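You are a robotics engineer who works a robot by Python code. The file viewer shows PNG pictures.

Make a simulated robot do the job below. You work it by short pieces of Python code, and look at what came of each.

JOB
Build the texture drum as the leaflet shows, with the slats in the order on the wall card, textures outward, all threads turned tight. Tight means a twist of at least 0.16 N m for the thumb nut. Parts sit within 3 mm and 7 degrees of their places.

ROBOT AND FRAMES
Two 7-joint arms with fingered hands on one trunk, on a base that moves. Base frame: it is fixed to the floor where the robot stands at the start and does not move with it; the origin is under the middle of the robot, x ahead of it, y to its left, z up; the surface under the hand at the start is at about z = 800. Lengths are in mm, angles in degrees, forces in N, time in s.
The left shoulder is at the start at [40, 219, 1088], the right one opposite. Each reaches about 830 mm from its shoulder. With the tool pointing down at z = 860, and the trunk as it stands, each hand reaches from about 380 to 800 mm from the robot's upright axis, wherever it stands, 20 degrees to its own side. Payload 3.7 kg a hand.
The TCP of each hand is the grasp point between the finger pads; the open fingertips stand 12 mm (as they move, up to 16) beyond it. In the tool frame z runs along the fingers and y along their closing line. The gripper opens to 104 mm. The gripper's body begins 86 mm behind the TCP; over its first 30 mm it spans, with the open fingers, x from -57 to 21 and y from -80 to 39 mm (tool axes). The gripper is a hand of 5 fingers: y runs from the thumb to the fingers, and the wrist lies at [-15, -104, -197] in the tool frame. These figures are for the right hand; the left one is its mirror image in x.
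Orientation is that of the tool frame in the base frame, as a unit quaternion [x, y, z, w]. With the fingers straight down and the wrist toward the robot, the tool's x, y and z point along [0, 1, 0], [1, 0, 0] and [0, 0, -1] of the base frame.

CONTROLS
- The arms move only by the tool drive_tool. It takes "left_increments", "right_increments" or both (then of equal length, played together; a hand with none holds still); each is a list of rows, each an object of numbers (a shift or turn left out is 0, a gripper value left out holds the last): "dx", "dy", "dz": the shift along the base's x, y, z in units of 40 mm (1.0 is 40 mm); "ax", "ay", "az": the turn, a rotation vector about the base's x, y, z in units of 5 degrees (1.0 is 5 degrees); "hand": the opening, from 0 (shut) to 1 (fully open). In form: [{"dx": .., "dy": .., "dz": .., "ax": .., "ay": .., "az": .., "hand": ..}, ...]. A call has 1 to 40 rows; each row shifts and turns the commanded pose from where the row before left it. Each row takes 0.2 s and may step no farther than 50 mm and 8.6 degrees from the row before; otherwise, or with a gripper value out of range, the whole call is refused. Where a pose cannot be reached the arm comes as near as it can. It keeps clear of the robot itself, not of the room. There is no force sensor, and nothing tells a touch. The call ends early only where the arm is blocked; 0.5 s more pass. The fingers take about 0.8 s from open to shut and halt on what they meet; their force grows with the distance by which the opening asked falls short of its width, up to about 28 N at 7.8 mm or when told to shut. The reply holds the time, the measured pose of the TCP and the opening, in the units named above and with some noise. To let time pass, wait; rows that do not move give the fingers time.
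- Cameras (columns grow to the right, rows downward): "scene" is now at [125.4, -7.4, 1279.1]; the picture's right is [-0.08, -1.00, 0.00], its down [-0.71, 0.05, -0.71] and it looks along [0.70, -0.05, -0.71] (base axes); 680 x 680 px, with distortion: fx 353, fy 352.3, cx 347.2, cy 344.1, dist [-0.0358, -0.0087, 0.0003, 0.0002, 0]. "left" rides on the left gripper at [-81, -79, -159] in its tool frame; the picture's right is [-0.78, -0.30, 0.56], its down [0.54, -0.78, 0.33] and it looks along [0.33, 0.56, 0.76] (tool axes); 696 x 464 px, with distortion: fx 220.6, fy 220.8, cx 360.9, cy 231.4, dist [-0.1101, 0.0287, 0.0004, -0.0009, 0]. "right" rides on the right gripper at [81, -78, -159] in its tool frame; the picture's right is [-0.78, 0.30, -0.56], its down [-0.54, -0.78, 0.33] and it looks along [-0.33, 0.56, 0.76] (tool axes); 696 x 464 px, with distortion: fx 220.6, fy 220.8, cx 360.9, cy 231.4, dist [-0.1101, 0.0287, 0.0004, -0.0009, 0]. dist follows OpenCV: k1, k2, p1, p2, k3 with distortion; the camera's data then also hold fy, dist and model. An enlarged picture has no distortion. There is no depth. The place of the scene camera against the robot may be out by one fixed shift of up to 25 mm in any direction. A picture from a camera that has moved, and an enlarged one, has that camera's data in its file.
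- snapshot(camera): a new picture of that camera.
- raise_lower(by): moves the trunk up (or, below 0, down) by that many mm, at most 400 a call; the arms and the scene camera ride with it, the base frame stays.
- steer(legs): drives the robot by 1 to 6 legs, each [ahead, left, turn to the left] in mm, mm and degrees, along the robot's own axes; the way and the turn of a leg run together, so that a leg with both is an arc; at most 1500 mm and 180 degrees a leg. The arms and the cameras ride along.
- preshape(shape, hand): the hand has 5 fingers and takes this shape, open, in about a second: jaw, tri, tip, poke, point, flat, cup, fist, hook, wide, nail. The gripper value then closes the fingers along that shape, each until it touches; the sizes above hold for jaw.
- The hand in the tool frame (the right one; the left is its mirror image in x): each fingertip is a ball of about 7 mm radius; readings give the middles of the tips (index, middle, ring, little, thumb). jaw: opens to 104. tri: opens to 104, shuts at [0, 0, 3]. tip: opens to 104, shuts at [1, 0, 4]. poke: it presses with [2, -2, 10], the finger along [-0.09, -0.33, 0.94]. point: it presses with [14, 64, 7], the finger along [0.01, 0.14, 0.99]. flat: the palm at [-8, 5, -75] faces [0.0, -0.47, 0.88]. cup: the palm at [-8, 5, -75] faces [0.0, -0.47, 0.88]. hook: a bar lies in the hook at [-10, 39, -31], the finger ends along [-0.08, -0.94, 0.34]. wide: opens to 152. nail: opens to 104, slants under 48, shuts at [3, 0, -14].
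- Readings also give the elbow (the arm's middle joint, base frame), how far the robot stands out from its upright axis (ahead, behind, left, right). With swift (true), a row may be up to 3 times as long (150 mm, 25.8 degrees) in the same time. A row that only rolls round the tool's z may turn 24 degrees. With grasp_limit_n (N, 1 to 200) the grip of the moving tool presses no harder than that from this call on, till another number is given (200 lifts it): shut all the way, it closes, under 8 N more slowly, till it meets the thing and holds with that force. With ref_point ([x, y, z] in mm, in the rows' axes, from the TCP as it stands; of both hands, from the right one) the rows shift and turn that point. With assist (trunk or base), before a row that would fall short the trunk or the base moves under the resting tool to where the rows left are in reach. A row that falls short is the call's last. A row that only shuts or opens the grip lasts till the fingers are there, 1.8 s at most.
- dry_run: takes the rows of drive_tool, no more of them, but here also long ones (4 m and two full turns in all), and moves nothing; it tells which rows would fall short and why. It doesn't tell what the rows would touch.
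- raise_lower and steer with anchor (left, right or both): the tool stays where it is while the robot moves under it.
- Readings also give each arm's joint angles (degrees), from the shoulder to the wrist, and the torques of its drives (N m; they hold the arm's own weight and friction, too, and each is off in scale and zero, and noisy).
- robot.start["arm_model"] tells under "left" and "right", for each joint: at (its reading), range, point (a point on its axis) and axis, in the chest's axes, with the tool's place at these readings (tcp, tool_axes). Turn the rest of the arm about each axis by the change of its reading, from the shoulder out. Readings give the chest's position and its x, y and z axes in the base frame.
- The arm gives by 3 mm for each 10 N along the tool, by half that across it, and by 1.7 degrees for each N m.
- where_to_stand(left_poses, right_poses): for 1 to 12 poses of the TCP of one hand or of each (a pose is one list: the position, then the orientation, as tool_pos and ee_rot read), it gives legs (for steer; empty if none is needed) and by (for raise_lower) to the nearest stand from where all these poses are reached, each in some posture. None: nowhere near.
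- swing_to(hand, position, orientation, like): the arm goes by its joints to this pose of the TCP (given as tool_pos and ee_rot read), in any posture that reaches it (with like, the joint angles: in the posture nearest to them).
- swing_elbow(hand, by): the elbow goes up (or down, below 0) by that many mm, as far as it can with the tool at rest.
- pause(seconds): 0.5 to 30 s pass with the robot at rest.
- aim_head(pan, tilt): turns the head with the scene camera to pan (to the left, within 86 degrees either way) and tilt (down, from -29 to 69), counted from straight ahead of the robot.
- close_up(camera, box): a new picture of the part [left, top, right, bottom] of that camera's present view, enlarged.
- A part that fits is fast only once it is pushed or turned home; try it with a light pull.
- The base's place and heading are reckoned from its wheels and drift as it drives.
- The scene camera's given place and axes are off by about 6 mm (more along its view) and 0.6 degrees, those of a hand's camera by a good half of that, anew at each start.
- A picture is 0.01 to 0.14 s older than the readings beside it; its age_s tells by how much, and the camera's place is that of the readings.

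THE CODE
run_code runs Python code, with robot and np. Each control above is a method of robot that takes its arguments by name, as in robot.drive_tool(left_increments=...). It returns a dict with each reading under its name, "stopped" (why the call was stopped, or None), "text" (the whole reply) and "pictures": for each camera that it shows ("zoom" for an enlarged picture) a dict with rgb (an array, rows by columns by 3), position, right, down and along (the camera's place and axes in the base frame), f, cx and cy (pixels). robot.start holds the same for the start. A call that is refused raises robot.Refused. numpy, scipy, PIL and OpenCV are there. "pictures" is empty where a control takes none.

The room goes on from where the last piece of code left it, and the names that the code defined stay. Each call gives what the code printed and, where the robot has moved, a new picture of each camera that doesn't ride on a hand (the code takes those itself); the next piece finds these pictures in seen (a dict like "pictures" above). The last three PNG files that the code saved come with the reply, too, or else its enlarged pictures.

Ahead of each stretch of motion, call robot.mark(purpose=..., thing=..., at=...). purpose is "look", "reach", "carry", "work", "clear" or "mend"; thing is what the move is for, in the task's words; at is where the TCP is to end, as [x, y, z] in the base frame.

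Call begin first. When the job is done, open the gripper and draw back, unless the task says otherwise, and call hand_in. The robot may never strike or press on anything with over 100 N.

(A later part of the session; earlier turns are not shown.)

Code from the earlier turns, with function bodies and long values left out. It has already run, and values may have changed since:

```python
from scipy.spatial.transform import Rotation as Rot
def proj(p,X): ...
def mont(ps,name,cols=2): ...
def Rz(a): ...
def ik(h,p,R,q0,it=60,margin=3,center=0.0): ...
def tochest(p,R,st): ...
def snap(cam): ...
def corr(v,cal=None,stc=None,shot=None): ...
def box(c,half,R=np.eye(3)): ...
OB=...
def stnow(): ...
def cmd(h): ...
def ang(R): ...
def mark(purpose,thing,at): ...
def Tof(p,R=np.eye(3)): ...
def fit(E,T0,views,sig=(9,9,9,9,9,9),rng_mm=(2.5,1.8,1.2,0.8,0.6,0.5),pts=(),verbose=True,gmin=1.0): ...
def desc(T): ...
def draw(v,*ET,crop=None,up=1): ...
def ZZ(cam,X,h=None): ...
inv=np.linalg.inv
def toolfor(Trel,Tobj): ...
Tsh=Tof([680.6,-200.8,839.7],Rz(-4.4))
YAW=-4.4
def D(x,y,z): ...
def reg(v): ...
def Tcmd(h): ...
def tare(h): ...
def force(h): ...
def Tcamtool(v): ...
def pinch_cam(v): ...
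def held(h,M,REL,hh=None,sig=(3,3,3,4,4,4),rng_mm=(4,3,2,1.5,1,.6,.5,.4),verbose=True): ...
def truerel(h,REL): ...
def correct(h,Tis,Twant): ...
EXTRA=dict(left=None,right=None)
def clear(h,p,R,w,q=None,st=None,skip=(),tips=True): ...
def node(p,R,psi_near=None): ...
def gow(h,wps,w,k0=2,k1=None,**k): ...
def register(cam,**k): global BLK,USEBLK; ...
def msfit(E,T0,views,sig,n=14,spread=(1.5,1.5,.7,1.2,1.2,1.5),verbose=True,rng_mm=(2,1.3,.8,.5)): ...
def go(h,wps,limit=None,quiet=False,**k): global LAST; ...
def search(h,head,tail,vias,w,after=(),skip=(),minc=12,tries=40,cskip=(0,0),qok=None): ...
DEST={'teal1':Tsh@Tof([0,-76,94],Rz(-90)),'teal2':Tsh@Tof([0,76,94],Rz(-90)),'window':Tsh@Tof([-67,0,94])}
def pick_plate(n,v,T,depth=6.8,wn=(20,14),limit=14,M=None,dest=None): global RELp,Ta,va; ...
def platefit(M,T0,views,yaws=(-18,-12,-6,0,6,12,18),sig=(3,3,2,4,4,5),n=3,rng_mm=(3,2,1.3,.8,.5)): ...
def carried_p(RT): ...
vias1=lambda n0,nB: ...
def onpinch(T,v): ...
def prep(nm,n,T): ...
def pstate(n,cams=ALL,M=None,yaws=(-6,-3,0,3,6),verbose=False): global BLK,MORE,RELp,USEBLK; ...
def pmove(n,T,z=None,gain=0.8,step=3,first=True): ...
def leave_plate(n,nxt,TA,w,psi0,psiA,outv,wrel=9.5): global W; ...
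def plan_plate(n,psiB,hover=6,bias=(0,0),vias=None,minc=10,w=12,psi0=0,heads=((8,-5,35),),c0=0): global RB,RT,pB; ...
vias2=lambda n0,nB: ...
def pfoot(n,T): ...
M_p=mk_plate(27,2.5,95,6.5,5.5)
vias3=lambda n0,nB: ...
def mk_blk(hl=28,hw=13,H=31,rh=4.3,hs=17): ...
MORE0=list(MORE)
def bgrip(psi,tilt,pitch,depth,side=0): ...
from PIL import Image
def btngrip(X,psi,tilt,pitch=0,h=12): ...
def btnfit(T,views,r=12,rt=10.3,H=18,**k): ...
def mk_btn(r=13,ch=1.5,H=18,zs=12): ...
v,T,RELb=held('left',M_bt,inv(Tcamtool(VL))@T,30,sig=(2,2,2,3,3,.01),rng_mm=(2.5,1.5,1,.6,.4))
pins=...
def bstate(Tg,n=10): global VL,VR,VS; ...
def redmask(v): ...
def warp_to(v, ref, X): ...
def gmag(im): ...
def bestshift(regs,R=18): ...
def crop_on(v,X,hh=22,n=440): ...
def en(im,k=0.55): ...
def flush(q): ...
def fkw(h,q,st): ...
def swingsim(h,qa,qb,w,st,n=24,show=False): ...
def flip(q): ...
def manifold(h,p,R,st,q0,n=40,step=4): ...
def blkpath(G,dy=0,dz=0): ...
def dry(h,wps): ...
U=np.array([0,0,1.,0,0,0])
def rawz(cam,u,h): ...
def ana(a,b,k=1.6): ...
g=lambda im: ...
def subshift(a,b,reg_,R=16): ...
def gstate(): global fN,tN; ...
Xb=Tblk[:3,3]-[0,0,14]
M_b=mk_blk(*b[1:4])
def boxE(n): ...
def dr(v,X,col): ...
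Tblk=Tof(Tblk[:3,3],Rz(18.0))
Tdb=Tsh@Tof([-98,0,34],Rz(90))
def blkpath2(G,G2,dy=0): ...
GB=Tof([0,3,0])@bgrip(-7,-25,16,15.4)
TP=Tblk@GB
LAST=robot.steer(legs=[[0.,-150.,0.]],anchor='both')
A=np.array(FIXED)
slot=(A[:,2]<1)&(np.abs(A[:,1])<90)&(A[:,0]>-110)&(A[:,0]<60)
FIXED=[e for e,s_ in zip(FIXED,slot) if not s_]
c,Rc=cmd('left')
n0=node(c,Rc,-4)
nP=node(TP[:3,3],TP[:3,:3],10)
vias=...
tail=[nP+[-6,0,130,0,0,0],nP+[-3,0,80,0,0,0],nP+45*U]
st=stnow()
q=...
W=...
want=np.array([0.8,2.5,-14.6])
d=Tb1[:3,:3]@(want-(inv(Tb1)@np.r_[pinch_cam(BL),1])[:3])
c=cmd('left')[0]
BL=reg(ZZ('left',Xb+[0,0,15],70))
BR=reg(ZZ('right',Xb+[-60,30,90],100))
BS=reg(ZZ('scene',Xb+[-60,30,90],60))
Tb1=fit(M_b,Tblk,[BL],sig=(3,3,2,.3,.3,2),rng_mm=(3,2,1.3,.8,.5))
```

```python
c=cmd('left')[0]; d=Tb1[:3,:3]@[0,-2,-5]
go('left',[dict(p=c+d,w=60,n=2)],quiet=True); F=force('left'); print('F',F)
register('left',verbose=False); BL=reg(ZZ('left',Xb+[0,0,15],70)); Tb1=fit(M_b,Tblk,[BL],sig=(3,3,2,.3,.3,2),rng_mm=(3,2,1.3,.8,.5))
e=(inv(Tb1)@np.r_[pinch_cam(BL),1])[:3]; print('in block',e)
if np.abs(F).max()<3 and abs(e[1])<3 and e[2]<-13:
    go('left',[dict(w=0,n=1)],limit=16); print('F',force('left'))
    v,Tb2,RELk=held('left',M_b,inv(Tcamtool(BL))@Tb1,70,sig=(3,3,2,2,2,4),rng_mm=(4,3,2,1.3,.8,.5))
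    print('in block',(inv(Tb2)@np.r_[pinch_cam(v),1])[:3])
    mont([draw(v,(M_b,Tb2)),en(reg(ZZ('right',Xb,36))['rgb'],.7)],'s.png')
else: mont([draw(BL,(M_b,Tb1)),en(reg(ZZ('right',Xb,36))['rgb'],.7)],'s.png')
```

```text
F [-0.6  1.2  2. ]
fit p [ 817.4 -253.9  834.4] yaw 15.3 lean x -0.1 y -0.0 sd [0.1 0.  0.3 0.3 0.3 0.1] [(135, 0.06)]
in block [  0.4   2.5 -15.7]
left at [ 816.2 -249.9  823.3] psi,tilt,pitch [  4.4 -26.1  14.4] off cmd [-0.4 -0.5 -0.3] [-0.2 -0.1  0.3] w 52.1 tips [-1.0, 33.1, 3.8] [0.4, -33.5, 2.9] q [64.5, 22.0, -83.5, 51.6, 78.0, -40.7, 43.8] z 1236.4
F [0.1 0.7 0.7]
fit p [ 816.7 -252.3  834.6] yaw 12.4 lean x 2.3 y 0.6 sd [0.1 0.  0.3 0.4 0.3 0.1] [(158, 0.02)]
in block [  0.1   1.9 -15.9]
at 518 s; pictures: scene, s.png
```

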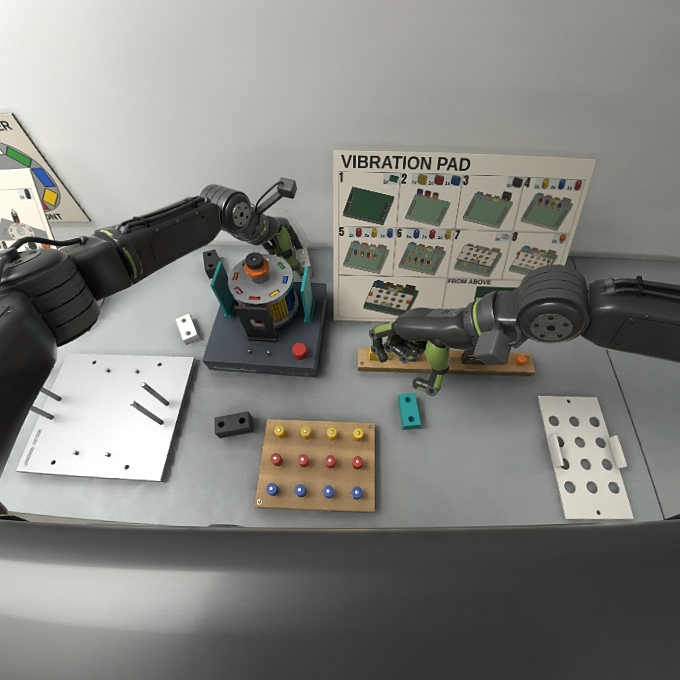

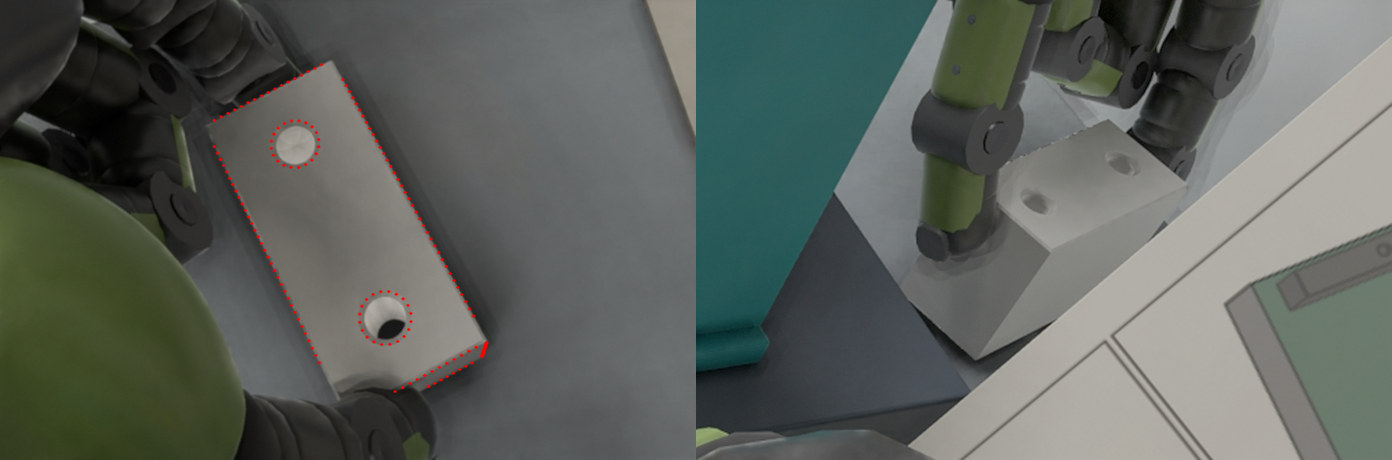

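```python
RT=truerel('left',RELk); pB,RB=toolfor(RT,Tof([-2,0,18])@Tdb); print(pB,ang(RB))
EXTRA['left']=np.array([(*(RT@[x,y,z,1])[:3],8) for x in (-22,0,22) for y in (-7,7) for z in (-7,-28)])
pr,Rr=cmd('right'); OB['rh']=box(pr+Rr@[-15,-30,-100],(60,90,115),Rr); OB['rcam']=box(pr+Rr@[81,-78,-159],(30,30,30),Rr)
c,Rc=cmd('left'); n0=node(c,Rc,10); nB=node(pB,RB,84); print(n0,nB)
vias=[[np.array([x1,y1,z1,p1,-25,15]),np.array([x2,y2,z2,p2,-25,15])] for x1,y1 in ((760,-255),(740,-270)) for z1 in (1000,1025) for p1 in (15,30) for x2,y2 in ((570,-230),(560,-205),(585,-240)) for z2 in (990,1015) for p2 in (60,72,80)]
W=search('left',[n0,n0+[-2,0,50,0,0,0],n0+[-8,0,130,0,0,0]],[nB+[-16,0,75,0,0,0],nB+[-6,0,30,0,0,0],nB],vias,52,after=[dict(p=pB-[0,0,25])],cskip=(1,1),minc=11,skip=('w3','table','pin0','pin1'),qok=lambda q:q[1]<85)
if W:
  q=np.array(LAST['left_joint angles']); st=stnow()
  for wp in W:
    pc,R_=tochest(wp['p'],wp['R'],st); q,e,el=ik('left',pc,R_,q,15,margin=0)
    print(wp['p'].round(),ang(wp['R']).round(),q.round(),clear('left',wp['p'],wp['R'],52,q,st,skip=('table','w3'))[:2])
Image.fromarray(v['rgb'][::4,::4]).save('s.png')
```

```text
[ 577.9 -192.   879.3] [ 77.8 -25.5  12.1]
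[ 816.7 -249.4  823.6   11.   -25.    16. ] [ 577.9 -192.   879.3   83.5  -24.9   13.4]
path 15 rows via [[740, -270, 1025, 30, -25, 15], [560, -205, 990, 60, -25, 15]] clear (11.1, 'nut', 62, 6) tried 1 q [  54.   39.  -89.  126.   27. -108.  172.]
[ 815. -249.  861.] [  4. -26.  14.] [ 68.  24. -84.  57.  77. -44.  47.] [(9.9, 'wall', 8), (34.2, 'nut', 74)]
[ 813. -249.  899.] [  4. -26.  14.] [ 71.  27. -84.  63.  77. -48.  51.] [(12.3, 'wall', 8), (42.9, 'vibback', 52)]
[ 807. -250.  936.] [  5. -26.  14.] [ 74.  29. -83.  69.  76. -52.  56.] [(18.0, 'wall', 8), (41.6, 'vibback', 52)]
[ 791. -255.  970.] [  9. -26.  14.] [ 78.  33. -84.  79.  71. -56.  69.] [(35.0, 'vibback', 52), (37.0, 'wall', 5)]
[ 766. -262.  997.] [ 16. -26.  14.] [ 80.  36. -85.  90.  65. -61.  86.] [(26.8, 'vibback', 52), (32.7, 'vib', 52)]
[ 731. -260. 1011.] [ 24. -26.  14.] [ 82.  39. -86. 102.  59. -68. 102.] [(41.4, 'vibback', 56), (48.9, 'nut', 58)]
[ 695. -252. 1013.] [ 31. -26.  14.] [ 82.  42. -86. 112.  54. -75. 116.] [(24.1, 'nut', 62), (34.1, 'ow', 62)]
[ 659. -241. 1009.] [ 37. -26.  14.] [ 81.  45. -87. 122.  51. -82. 127.] [(11.1, 'nut', 62), (19.2, 'thread', 62)]
[ 624. -228. 1002.] [ 43. -26.  14.] [ 79.  47. -88. 130.  48. -88. 137.] [(14.7, 'nut', 60), (22.9, 'ow', 60)]
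[ 591. -215.  993.] [ 51. -26.  13.] [ 77.  47. -89. 137.  45. -95. 149.] [(34.1, 'p_window', 60), (41.2, 'drum0', 60)]
[ 568. -204.  982.] [ 59. -26.  13.] [  74.   46.  -91.  140.   43. -103.  160.] [(33.3, 'p_window', 60), (47.4, 'drum0', 60)]
[ 561. -198.  971.] [ 67. -26.  13.] [  72.   43.  -91.  140.   42. -109.  169.] [(33.2, 'p_window', 60), (49.3, 'drum0', 60)]
[ 563. -194.  952.] [ 75. -26.  12.] [  63.   41.  -86.  136.   38. -115.  172.] [(29.3, 'p_window', 60), (46.2, 'drum0', 56)]
[ 570. -192.  916.] [ 78. -25.  12.] [  57.   39.  -86.  131.   32. -114.  172.] [(23.1, 'p_window', 52), (38.6, 'drum0', 56)]
[ 578. -192.  879.] [ 78. -25.  12.] [  54.   39.  -89.  126.   27. -108.  172.] [(6.3, 'pin0', 60), (6.3, 'pin1', 52)]
at 518 s; pictures: scene, s.png
```

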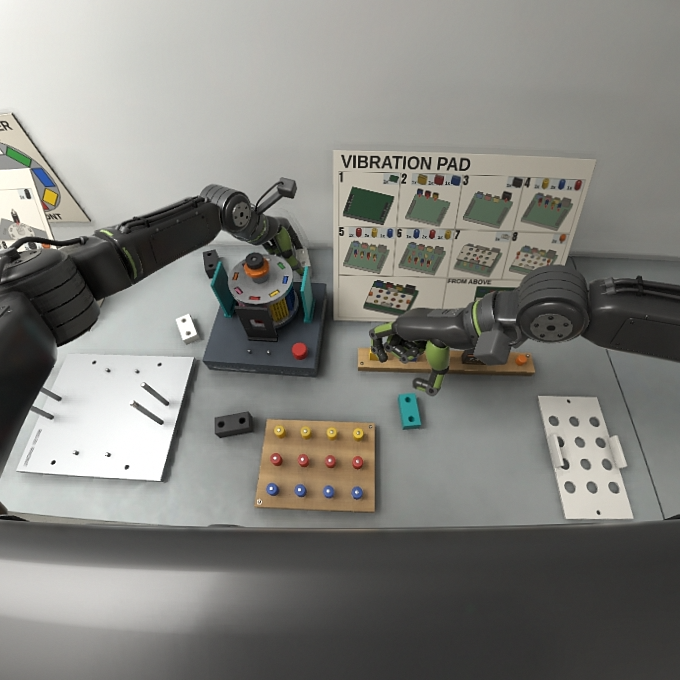

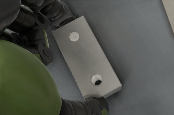

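```python
vias=[[np.array([x1,y1,z1,p1,-25,15]),np.array([x2,y2,z2,p2,-25,15])] for x1,y1 in ((760,-255),(740,-262)) for z1 in (1025,1040) for p1 in (20,30) for x2,y2 in ((575,-235),(570,-215),(585,-245)) for z2 in (1005,1020) for p2 in (50,58)]
W=search('left',[n0,n0+[-2,0,50,0,0,0],n0+[-8,0,135,0,0,0]],[nB+[-10,-5,75,-13,0,0],nB+[-4,0,32,-2,0,0],nB],vias,52,after=[dict(p=pB-[0,0,25])],cskip=(3,1),minc=19,skip=('w3','table','pin0','pin1'),qok=lambda q:q[1]<85)
if W:
    print([int(clear('left',wp['p'],wp['R'],52,skip=('table','w3'))[0][0]) for wp in W])
    mark('carry','white block',pB-[0,0,18])
    ok=go('left',[dict(p=c+[0,0,8],n=1)]+W,limit=16)
    X=D(-98,0,30)
    MORE=MORE0+[box((Tcmd('left')@RT@[0,0,-17,1])[:3],(30,15,19),(Tcmd('left')@RT)[:3,:3])]
    for cam in ('left','right','scene'): register(cam)
    KL=reg(ZZ('left',X,75)); KR=reg(ZZ('right',X,40)); KS=reg(ZZ('scene',X,35))
    T0=Tcamtool(KL)@RELk; print(desc(T0))
    mont([draw(q,(M_b,T0),(pins,Tsh))[(110 if q is KS else 0):][:460] for q in (KL,KR,KS)]+[snap('left')['rgb']],'s.png')
```

```text
no path 0 96 0 (18.7, 'p_window', 60, 8)
at 518 s; pictures: none, as the robot has not moved
```

```python
W=search('left',[n0,n0+[-2,0,50,0,0,0],n0+[-8,0,135,0,0,0]],[nB+[-13,-5,75,-12,0,0],nB+[-5,0,32,-2,0,0],nB],vias,52,after=[dict(p=pB-[0,0,25])],cskip=(3,1),minc=17,skip=('w3','table','pin0','pin1'),qok=lambda q:q[1]<85)
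if W:
    print([int(clear('left',wp['p'],wp['R'],52,skip=('table','w3'))[0][0]) for wp in W])
    mark('carry','white block',pB-[0,0,18])
    ok=go('left',[dict(p=c+[0,0,8],n=1)]+W,limit=16)
    X=D(-98,0,30)
    MORE=MORE0+[box((Tcmd('left')@RT@[0,0,-17,1])[:3],(30,15,19),(Tcmd('left')@RT)[:3,:3])]
    for cam in ('left','right','scene'): register(cam)
    KL=reg(ZZ('left',X,75)); KR=reg(ZZ('right',X,40)); KS=reg(ZZ('scene',X,35))
    T0=Tcamtool(KL)@RELk; print(desc(T0))
    mont([draw(q,(M_b,T0),(pins,Tsh))[(110 if q is KS else 0):][:460] for q in (KL,KR,KS)]+[snap('left')['rgb']],'s.png')
else: Image.fromarray(v['rgb'][::4,::4]).save('s.png')
```

```text
path 14 rows via [[740, -262, 1025, 30, -25, 15], [585, -245, 1005, 58, -25, 15]] clear (20.0, 'p_window', 60, 9) tried 1 q [  55.   39.  -90.  126.   27. -108.  172.]
[9, 12, 16, 32, 31, 40, 33, 23, 21, 40, 25, 21, 20, 6]
left at [ 577.9 -192.4  881. ] psi,tilt,pitch [ 77.9 -25.3  11.8] off cmd [ 0.  -0.4  1.7] [0.3 0.1 0.1] w 50.4 tips [-0.3, 33.0, 4.6] [0.4, -33.5, 2.9] q [56.1, 38.9, -90.4, 126.4, 28.1, -108.7, 172.6] z 1235.7
reg left 5 shift at target [ 1.1 -0.8  0.9] rot [0.  0.1 0.2]
reg right 6 shift at target [ 0.3  0.7 -1.3] rot [-0.   0.1  0.3]
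reg scene 5 shift at target [-1.3 -0.6  1.1] rot [-0.2  0.1  0.3]
p [ 583.4 -192.9  892.8] yaw 86.0 lean x 0.2 y -0.4
at 521 s; pictures: scene, s.png
```

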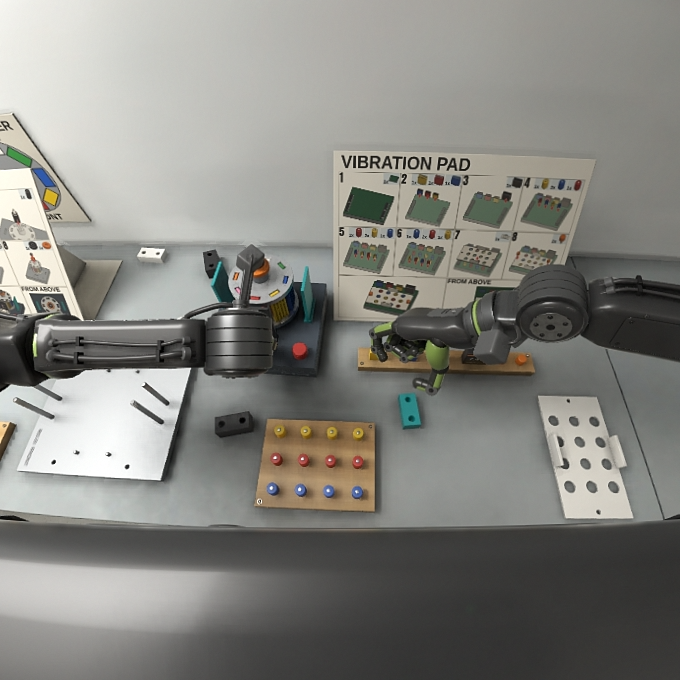

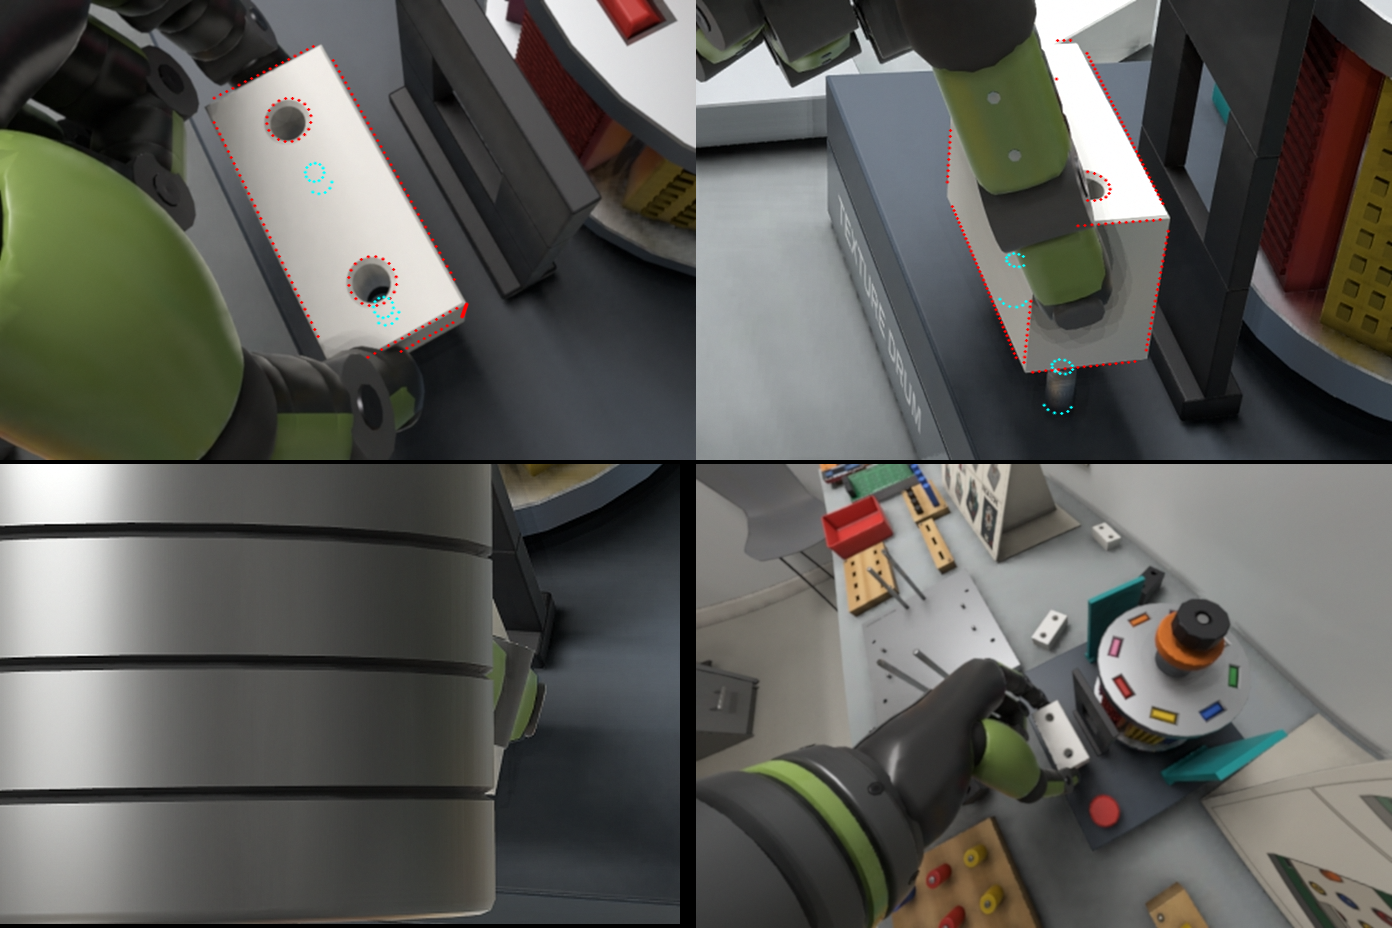

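```python
def kstate(T0,n=10,show=True):
    global KL,KR,RELk,MORE
    MORE=MORE0+[box((T0@[0,0,-17,1])[:3],(30,15,19),T0[:3,:3])]
    for cam in ('left','right'): register(cam,verbose=False)
    X=D(-98,0,26); KL=reg(ZZ('left',X,84)); KR=reg(ZZ('right',X,44))
    T=msfit(M_b,T0,[KL,KR],sig=(2,2,2,2,2,2),spread=(.7,.7,.7,1,1,1),rng_mm=(2,1.3,.8,.5,.4),n=n,verbose=False)
    e=inv(Tsh)@T; r=Rot.from_matrix((T@inv(Tdb))[:3,:3]).as_rotvec(degrees=True)
    print('holes rel pins',[((e@[s*17,0,-34,1])[:3]-[-98,s*17,0]).round(1) for s in (1,-1)],'rot',r)
    RELk=inv(Tcamtool(KL))@T
    Tw=DEST['window']
    if show: mont([en(draw(q,(M_b,T),(pins,Tsh),(FIXED,Tsh),(M_p,Tw)),.8) for q in (KL,KR)],'s.png',1)
    return T
K1=kstate(T0)
```

```text
holes rel pins [array([ 0.3, -0.3, 18.7]), array([ 0.7, -0.3, 19.5])] rot [-1.3 -0.7  0.7]
at 521 s; pictures: s.png
```

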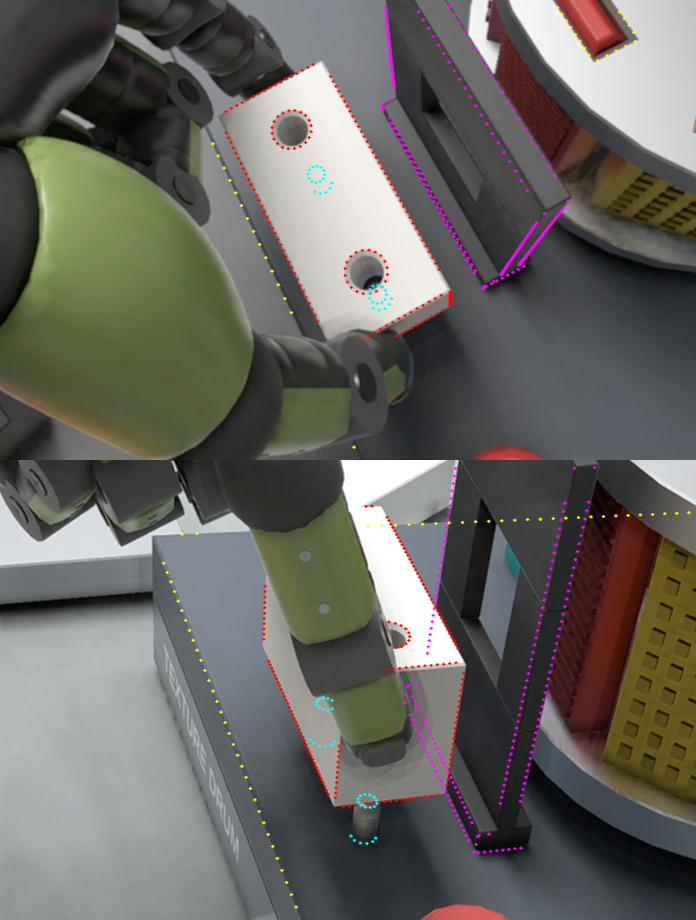

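```python
Tw=Tof([-0.3,0,12.2])@Tdb; p,R=correct('left',K1,Tw); print(p-cmd('left')[0]); print(dry('left',[dict(p=p,R=R),dict(p=p-[0,0,20],R=R)]))
go('left',[dict(p=p,R=R,n=2)],limit=16)
K2=kstate(Tw)
```

```text
[-0.5 -0.1 -6.8]
['every row is in reach']
left at [ 579.  -192.8  874.9] psi,tilt,pitch [ 77.2 -24.5  11.1] off cmd [ 1.6 -0.7  2.4] [-0.1  0.  -0. ] w 50.4 tips [-0.3, 33.0, 4.6] [0.4, -33.5, 2.9] q [55.9, 38.5, -91.2, 125.5, 27.7, -108.4, 171.7] z 1235.6
holes rel pins [array([-0.3, -0.4, 12.2]), array([-0.4, -0.4, 12.5])] rot [-0.5  0.  -0.1]
at 522 s; pictures: scene, s.png
```

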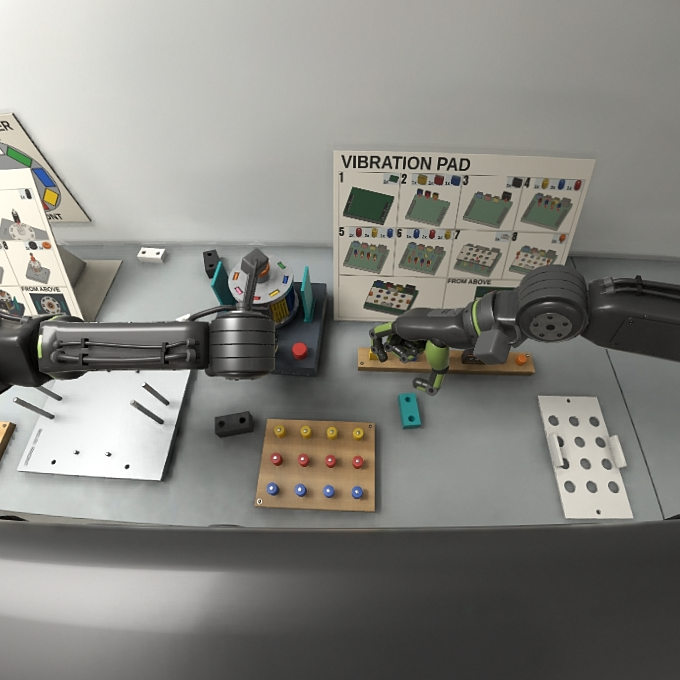

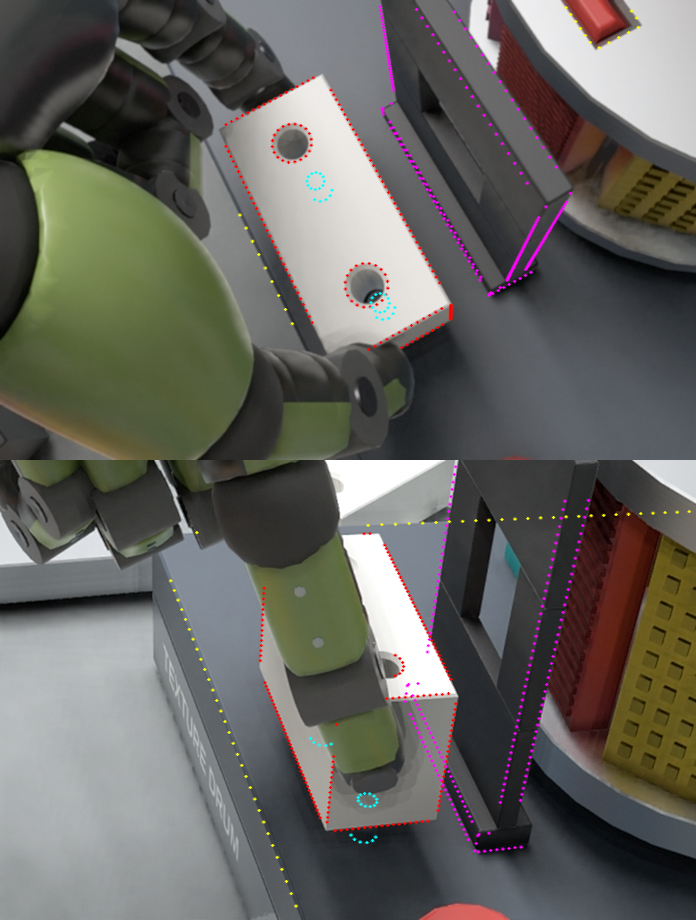

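```python
tare('left'); c=cmd('left')[0]
go('left',[dict(p=c+[0,0.3,-7],n=3)],limit=18); print('F',force('left'))
K3=kstate(Tof([0,0.3,-7])@K2)
```

```text
left at [ 578.8 -192.5  867.9] psi,tilt,pitch [ 77.1 -24.5  11.1] off cmd [ 1.4 -0.7  2.4] [-0.1  0.  -0.1] w 49.9 tips [-0.3, 33.0, 4.6] [0.8, -33.4, 2.7] q [55.2, 38.7, -91.6, 124.8, 26.8, -107.3, 171.6] z 1235.6
F [ 0.3 -1.2  0. ]
holes rel pins [array([0.2, 0.4, 5.9]), array([-0.3,  0.4,  6.3])] rot [-0.9 -1.3 -0.8]
at 523 s; pictures: scene, s.png
```

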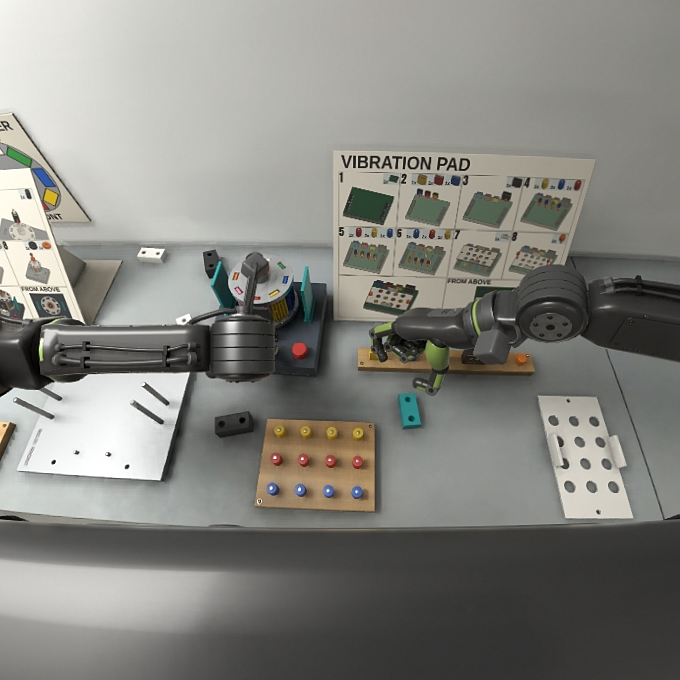

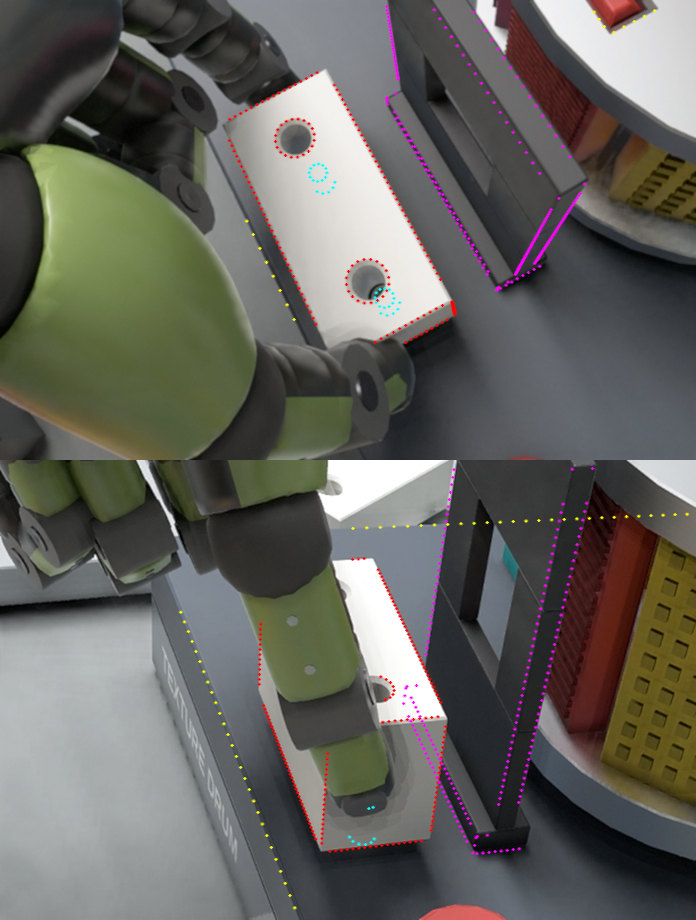

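```python
c=cmd('left')[0]; mark('work','white block',c+[0,0,-12])
go('left',[dict(p=c+[0,-0.1,-12],n=5)],limit=24); print('F',force('left'))
K4=kstate(Tdb,show=False)
sR=snap('right'); uK=proj(corr(sR),D(-98,-10,14)); k0=rawz('right',uK,30)
mont([en(draw(q,(M_b,K4),(pins,Tsh),(FIXED,Tsh)),.8) for q in (KL,KR)]+[en(k0,.7)],'s.png',2)
```

```text
left at [ 577.2 -192.3  862.1] psi,tilt,pitch [ 77.1 -25.2  10.8] off cmd [-0.2 -0.4  8.6] [ 0.  -0.7  0. ] w 46.4 tips [-0.1, 31.6, 3.8] [-0.2, -31.9, 3.2] q [54.3, 38.5, -92.0, 123.8, 25.3, -106.6, 171.7] z 1235.0
F [ 0.1 -0.6 11.6]
holes rel pins [array([0.4, 0.4, 0.2]), array([-0.2,  0.4,  0.5])] rot [-0.6 -0.4 -1.1]
at 524 s; pictures: scene, s.png
```

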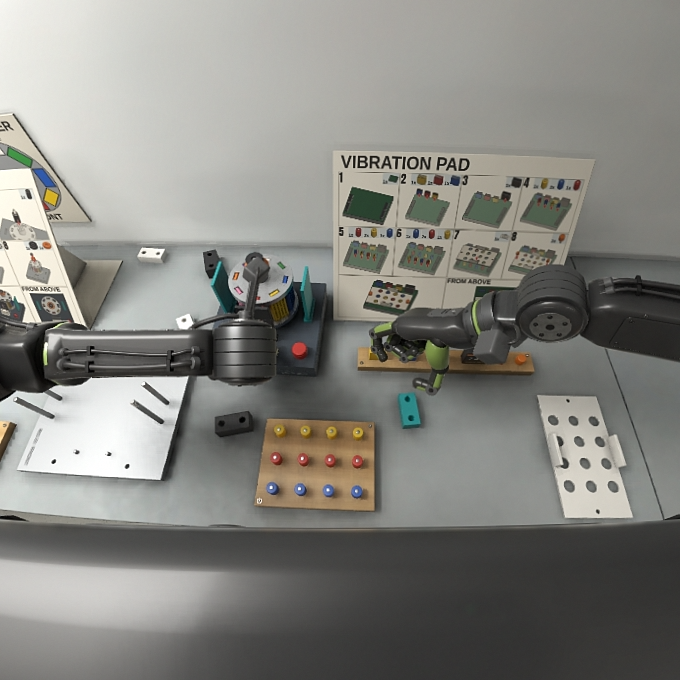

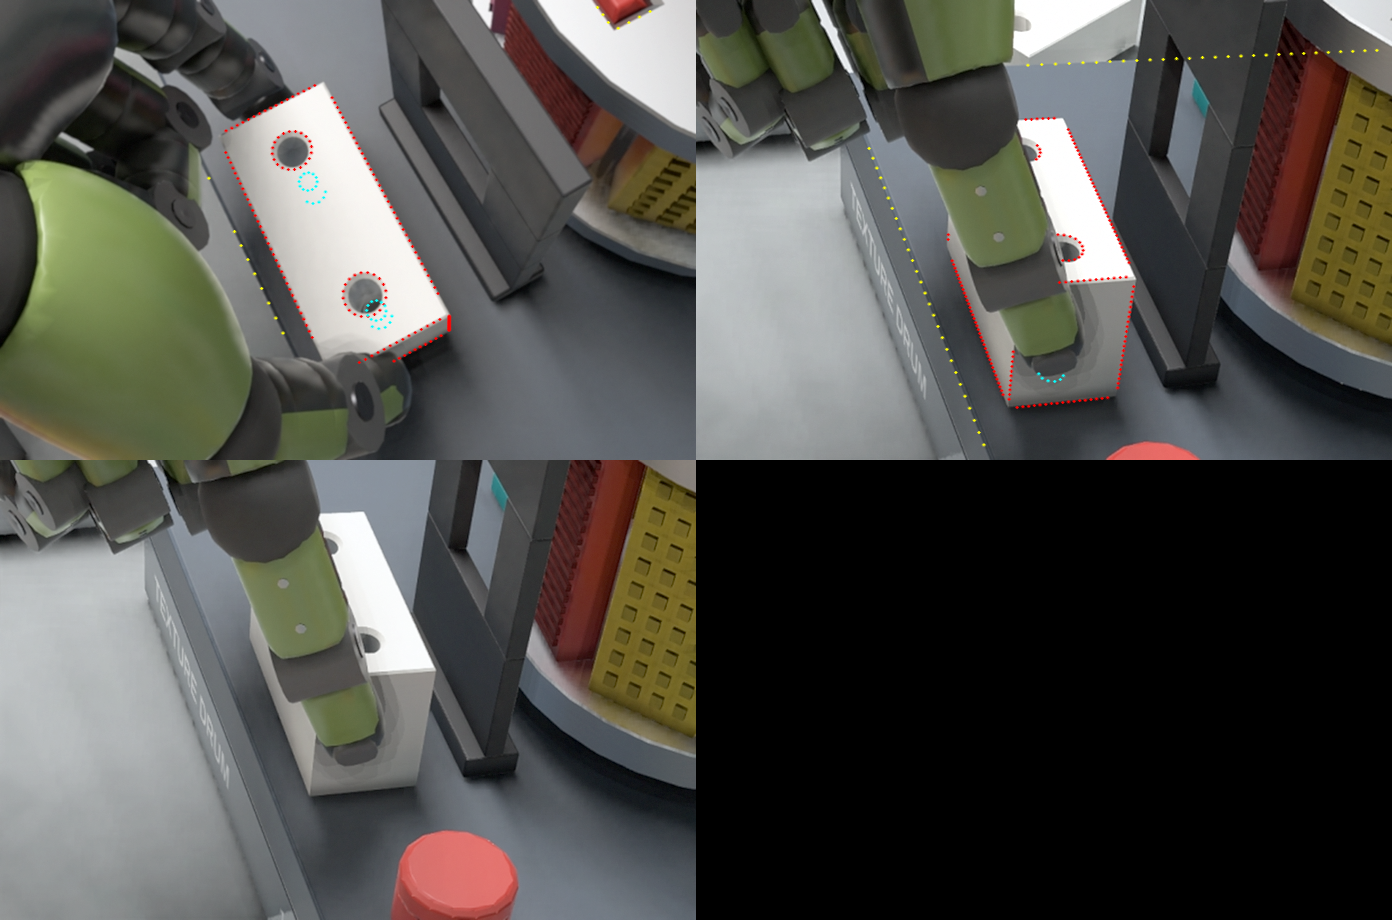

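```python
def kshift():
    global kN
    kN=rawz('right',uK,30); b=subshift(k0,kN,(430,220,690,450))
    print('base px',b,'block rel px',subshift(k0,kN,(385,190,445,345))-b,subshift(k0,kN,(300,310,425,345))-b,'thumb rel',subshift(k0,kN,(235,100,350,240),24)-b)
c=cmd('left')[0]
go('left',[dict(p=c+[0,0,-4],n=2)],limit=27); print('F',force('left')); kshift(); k1=kN
c_kp=cmd('left')[0].copy()
go('left',[dict(p=c_kp+[0,0,10.8],n=3)],limit=18); print('F',force('left')); kshift()
mont([ana(k0,k1,1.3),ana(k0,kN,1.3)],'s.png')
```

```text
left at [ 576.4 -191.5  860.1] psi,tilt,pitch [ 77.6 -25.   10.9] off cmd [-1.   0.4 10.6] [-0.  -0.5  0.4] w 47.5 tips [-3.2, 31.3, 3.9] [-2.0, -33.6, 2.7] q [53.9, 38.4, -92.1, 123.7, 24.9, -106.6, 172.0] z 1236.4
F [-1.6  1.4 17.4]
base px [2.5 0.9] block rel px [0.3 1. ] [-0.   0.4] thumb rel [-3.7  6.4]
left at [ 576.3 -192.6  862.4] psi,tilt,pitch [ 77.2 -24.4  10.8] off cmd [-1.1 -0.7  2.1] [ 0.2 -0.  -0. ] w 46.9 tips [-0.7, 32.0, 4.5] [-1.7, -33.1, 2.7] q [54.1, 38.3, -91.6, 124.2, 25.7, -107.5, 171.5] z 1236.2
F [ 3.7  0.  -3.3]
base px [-1.7  1.9] block rel px [-3. -7.] [ 0.6 -3.9] thumb rel [-2.4 -4.2]
at 526 s; pictures: scene, s.png
```

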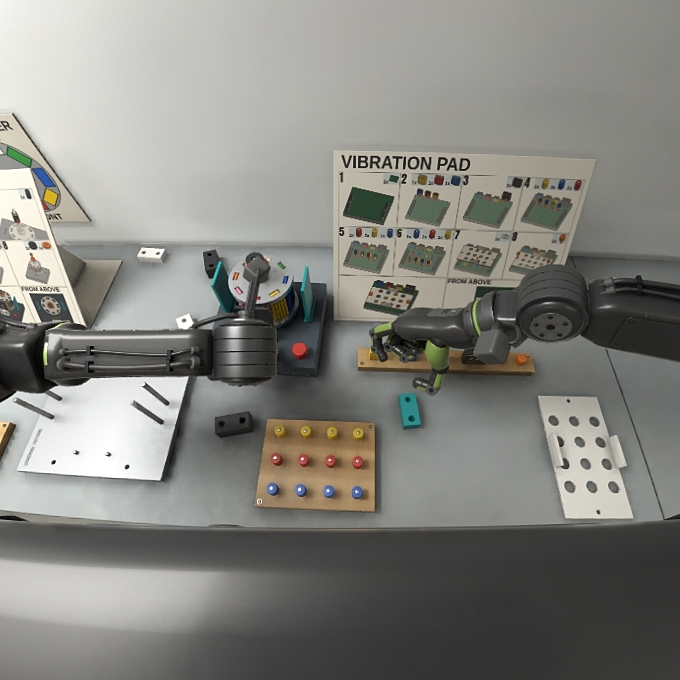

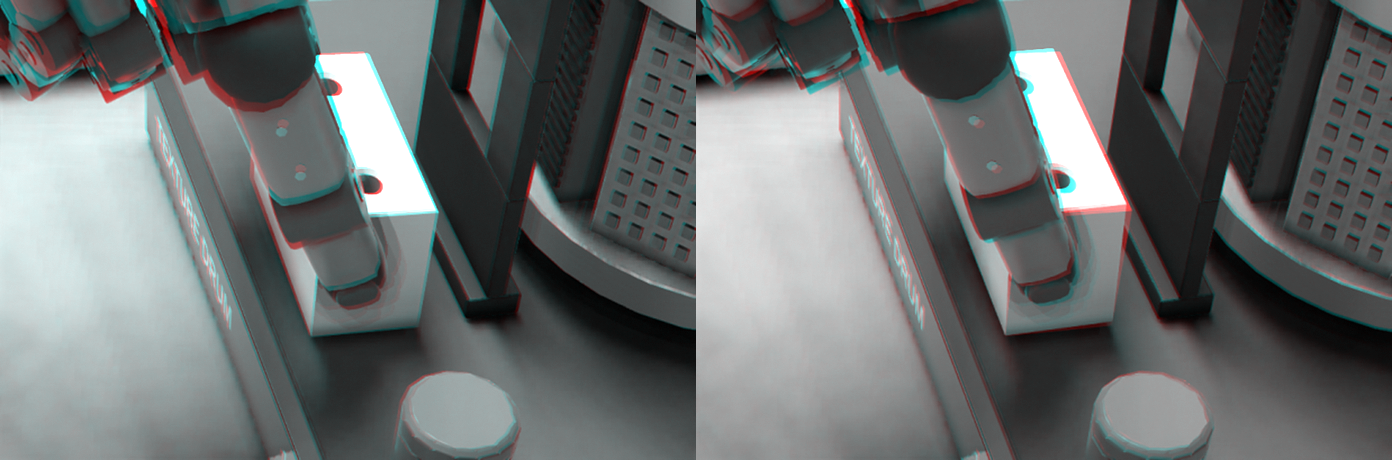

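```python
EXTRA['left']=None; OB.pop('w3',None); OB['blk']=box(D(-98,0,17),(13,28,17),Rz(YAW))
c,Rc=cmd('left'); register('left',verbose=False); KL=reg(ZZ('left',D(-98,0,26),84))
offs=pinch_cam(KL)-(c+Rc@[0,0,3.8]); print('true minus commanded',offs,'pinch in drum',(inv(Tsh)@np.r_[pinch_cam(KL),1])[:3])
def over(y,h): return D(-98,y,34+7+h)-Rc@[0,7,4.5]-offs
c_set=c+[0.6,0,-2.2]
A1,A2_=over(17,5),over(-17,5); print(c_set,A1,A2_)
pth=[dict(p=c_set,R=Rc),dict(p=c_set+[0,0,40],R=Rc),dict(p=A1,R=Rc),dict(p=A1-[0,0,17],R=Rc),dict(p=A1,R=Rc),dict(p=A2_,R=Rc),dict(p=A2_-[0,0,17],R=Rc),dict(p=A2_,R=Rc),dict(p=c_set+[0,0,40],R=Rc),dict(p=c_set,R=Rc)]
print(dry('left',pth))
for p_,w_ in ((c_set,66),(c_set+[0,0,40],66),(A1,0),(A1-[0,0,5],0),(A2_,0),(A2_-[0,0,5],0)): print(clear('left',p_+offs,Rc,w_,skip=('pin0','pin1'))[:3])
Image.fromarray(KL['rgb'][::2,::2]).save('s.png')
```

```text
true minus commanded [0.9 1.3 1.3] pinch in drum [-101.4    1.5   18.5]
[ 578.  -191.9  858.1] [ 580.2 -183.1  889.8] [ 577.6 -217.   889.8]
['every row is in reach']
[(1.7, 'blk', 17), (2.8, 'base', 0), (17.2, 'btn', 1)]
[(13.1, 'blk', 0), (22.2, 'p_window', 0), (42.3, 'f_window', 0)]
[(6.2, 'blk', 0), (22.0, 'p_window', 0), (38.8, 'drum165', 0)]
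[(1.2, 'blk', 0), (22.0, 'p_window', 0), (35.7, 'base', 0)]
[(6.2, 'blk', 0), (22.0, 'p_window', 0), (36.4, 'btn', 1)]
[(1.2, 'blk', 0), (22.0, 'p_window', 0), (32.9, 'btn', 1)]
at 526 s; pictures: scene, s.png
```

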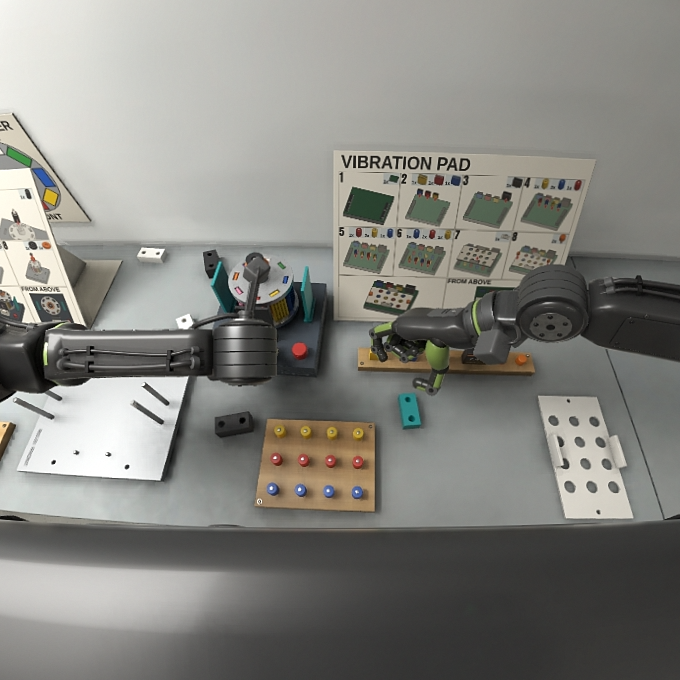

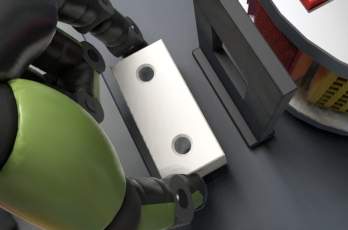

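```python
c=cmd('left')[0]; mark('work','white block',c+[0,0,13])
go('left',[dict(p=c+[1.0,0,12],n=3)],limit=18); print('F',force('left'))
K5=kstate(Tof([0,0,12.8])@Tdb)
```

```text
left at [ 579.1 -191.7  874.5] psi,tilt,pitch [ 77.1 -24.5  10.9] off cmd [0.7 0.2 2.2] [ 0.1 -0.  -0.2] w 47.7 tips [-0.7, 33.1, 4.7] [-0.1, -32.7, 2.5] q [54.9, 38.5, -90.3, 125.5, 27.0, -108.8, 170.9] z 1236.2
F [ 0.9 -0.1 -1.3]
holes rel pins [array([-0. ,  0.3, 12. ]), array([-1.3,  0.3, 12.7])] rot [-1.2 -0.3 -2.2]
at 527 s; pictures: scene, s.png
```

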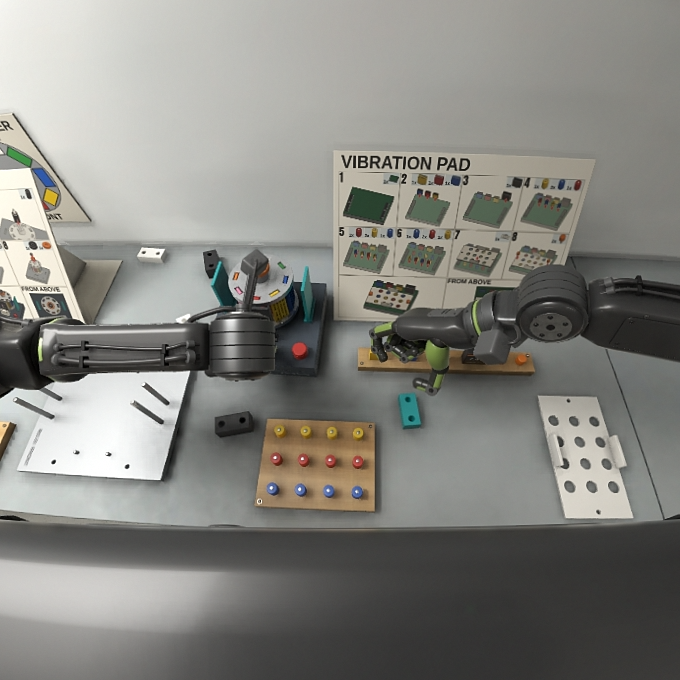

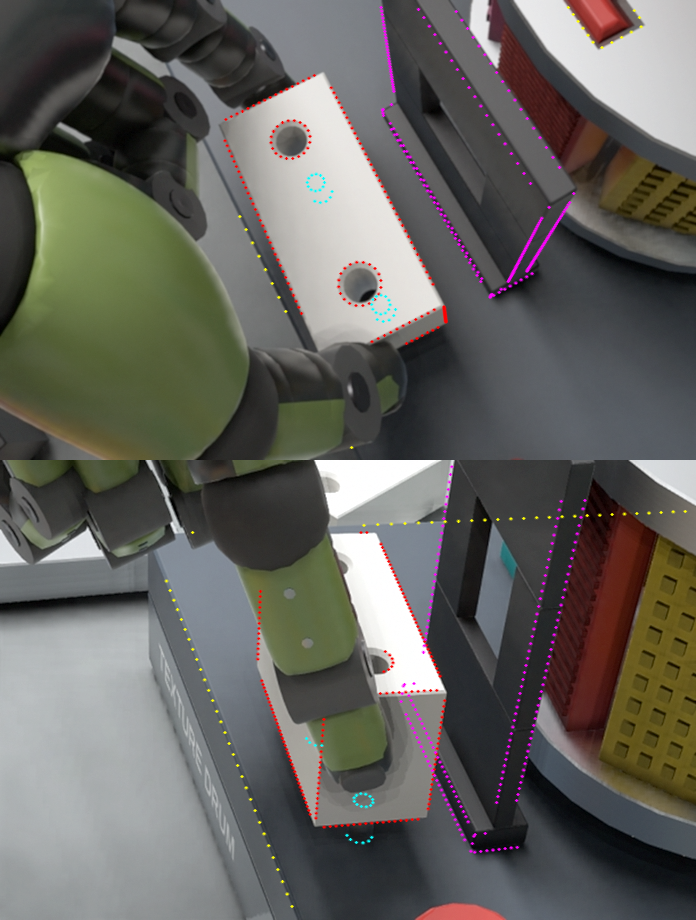

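```python
Tw=Tof([-0.1,0.1,12.0])@Tdb; p,R=correct('left',K5,Tw); print(p-cmd('left')[0]); t_=dry('left',[dict(p=p,R=R),dict(p=p-[0,0,20],R=R)]); print(t_)
if t_[0].startswith('every'):
    mark('work','white block',p-[0,0,19]); tare('left')
    go('left',[dict(p=p,R=R,n=1),dict(p=p-[0,0,7],n=3)],limit=18); F=force('left'); print('F',F)
    K6=kstate(Tof([0,0,5.5])@Tdb,show=False)
    if abs(F[2])<3.5 and K6[2,3]<Tdb[2,3]+7.5:
        go('left',[dict(p=p-[0,0,19.5],n=5)],limit=22); print('F',force('left'))
        K7=kstate(Tdb); k0=rawz('right',uK,30)
```

```text
[ 0.6 -0.8 -0.3]
['every row is in reach']
left at [ 577.6 -192.3  867.6] psi,tilt,pitch [ 79.4 -23.8   9.7] off cmd [-1.4  0.4  2.6] [ 0.1  0.  -0.1] w 47.4 tips [-0.7, 33.1, 4.7] [1.0, -32.0, 2.7] q [54.1, 36.7, -90.1, 123.2, 27.1, -110.6, 172.0] z 1235.9
F [-0.9 -2.   1.4]
holes rel pins [array([0.5, 0.5, 5.3]), array([0.4, 0.5, 5.4])] rot [-0.2 -0.4 -0.1]
left at [ 578.5 -192.2  861. ] psi,tilt,pitch [ 79.4 -24.2   9.7] off cmd [-0.5  0.5  8.5] [ 0.1 -0.3 -0.1] w 46.8 tips [-1.3, 31.9, 4.0] [1.0, -32.0, 2.7] q [53.3, 36.6, -90.4, 122.3, 25.9, -109.6, 172.0] z 1235.5
F [-2.2  0.8 14.2]
holes rel pins [array([0.3, 0.4, 0.2]), array([0.2, 0.4, 0.5])] rot [-0.5 -0.3 -0.2]
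at 529 s; pictures: scene, s.png
```

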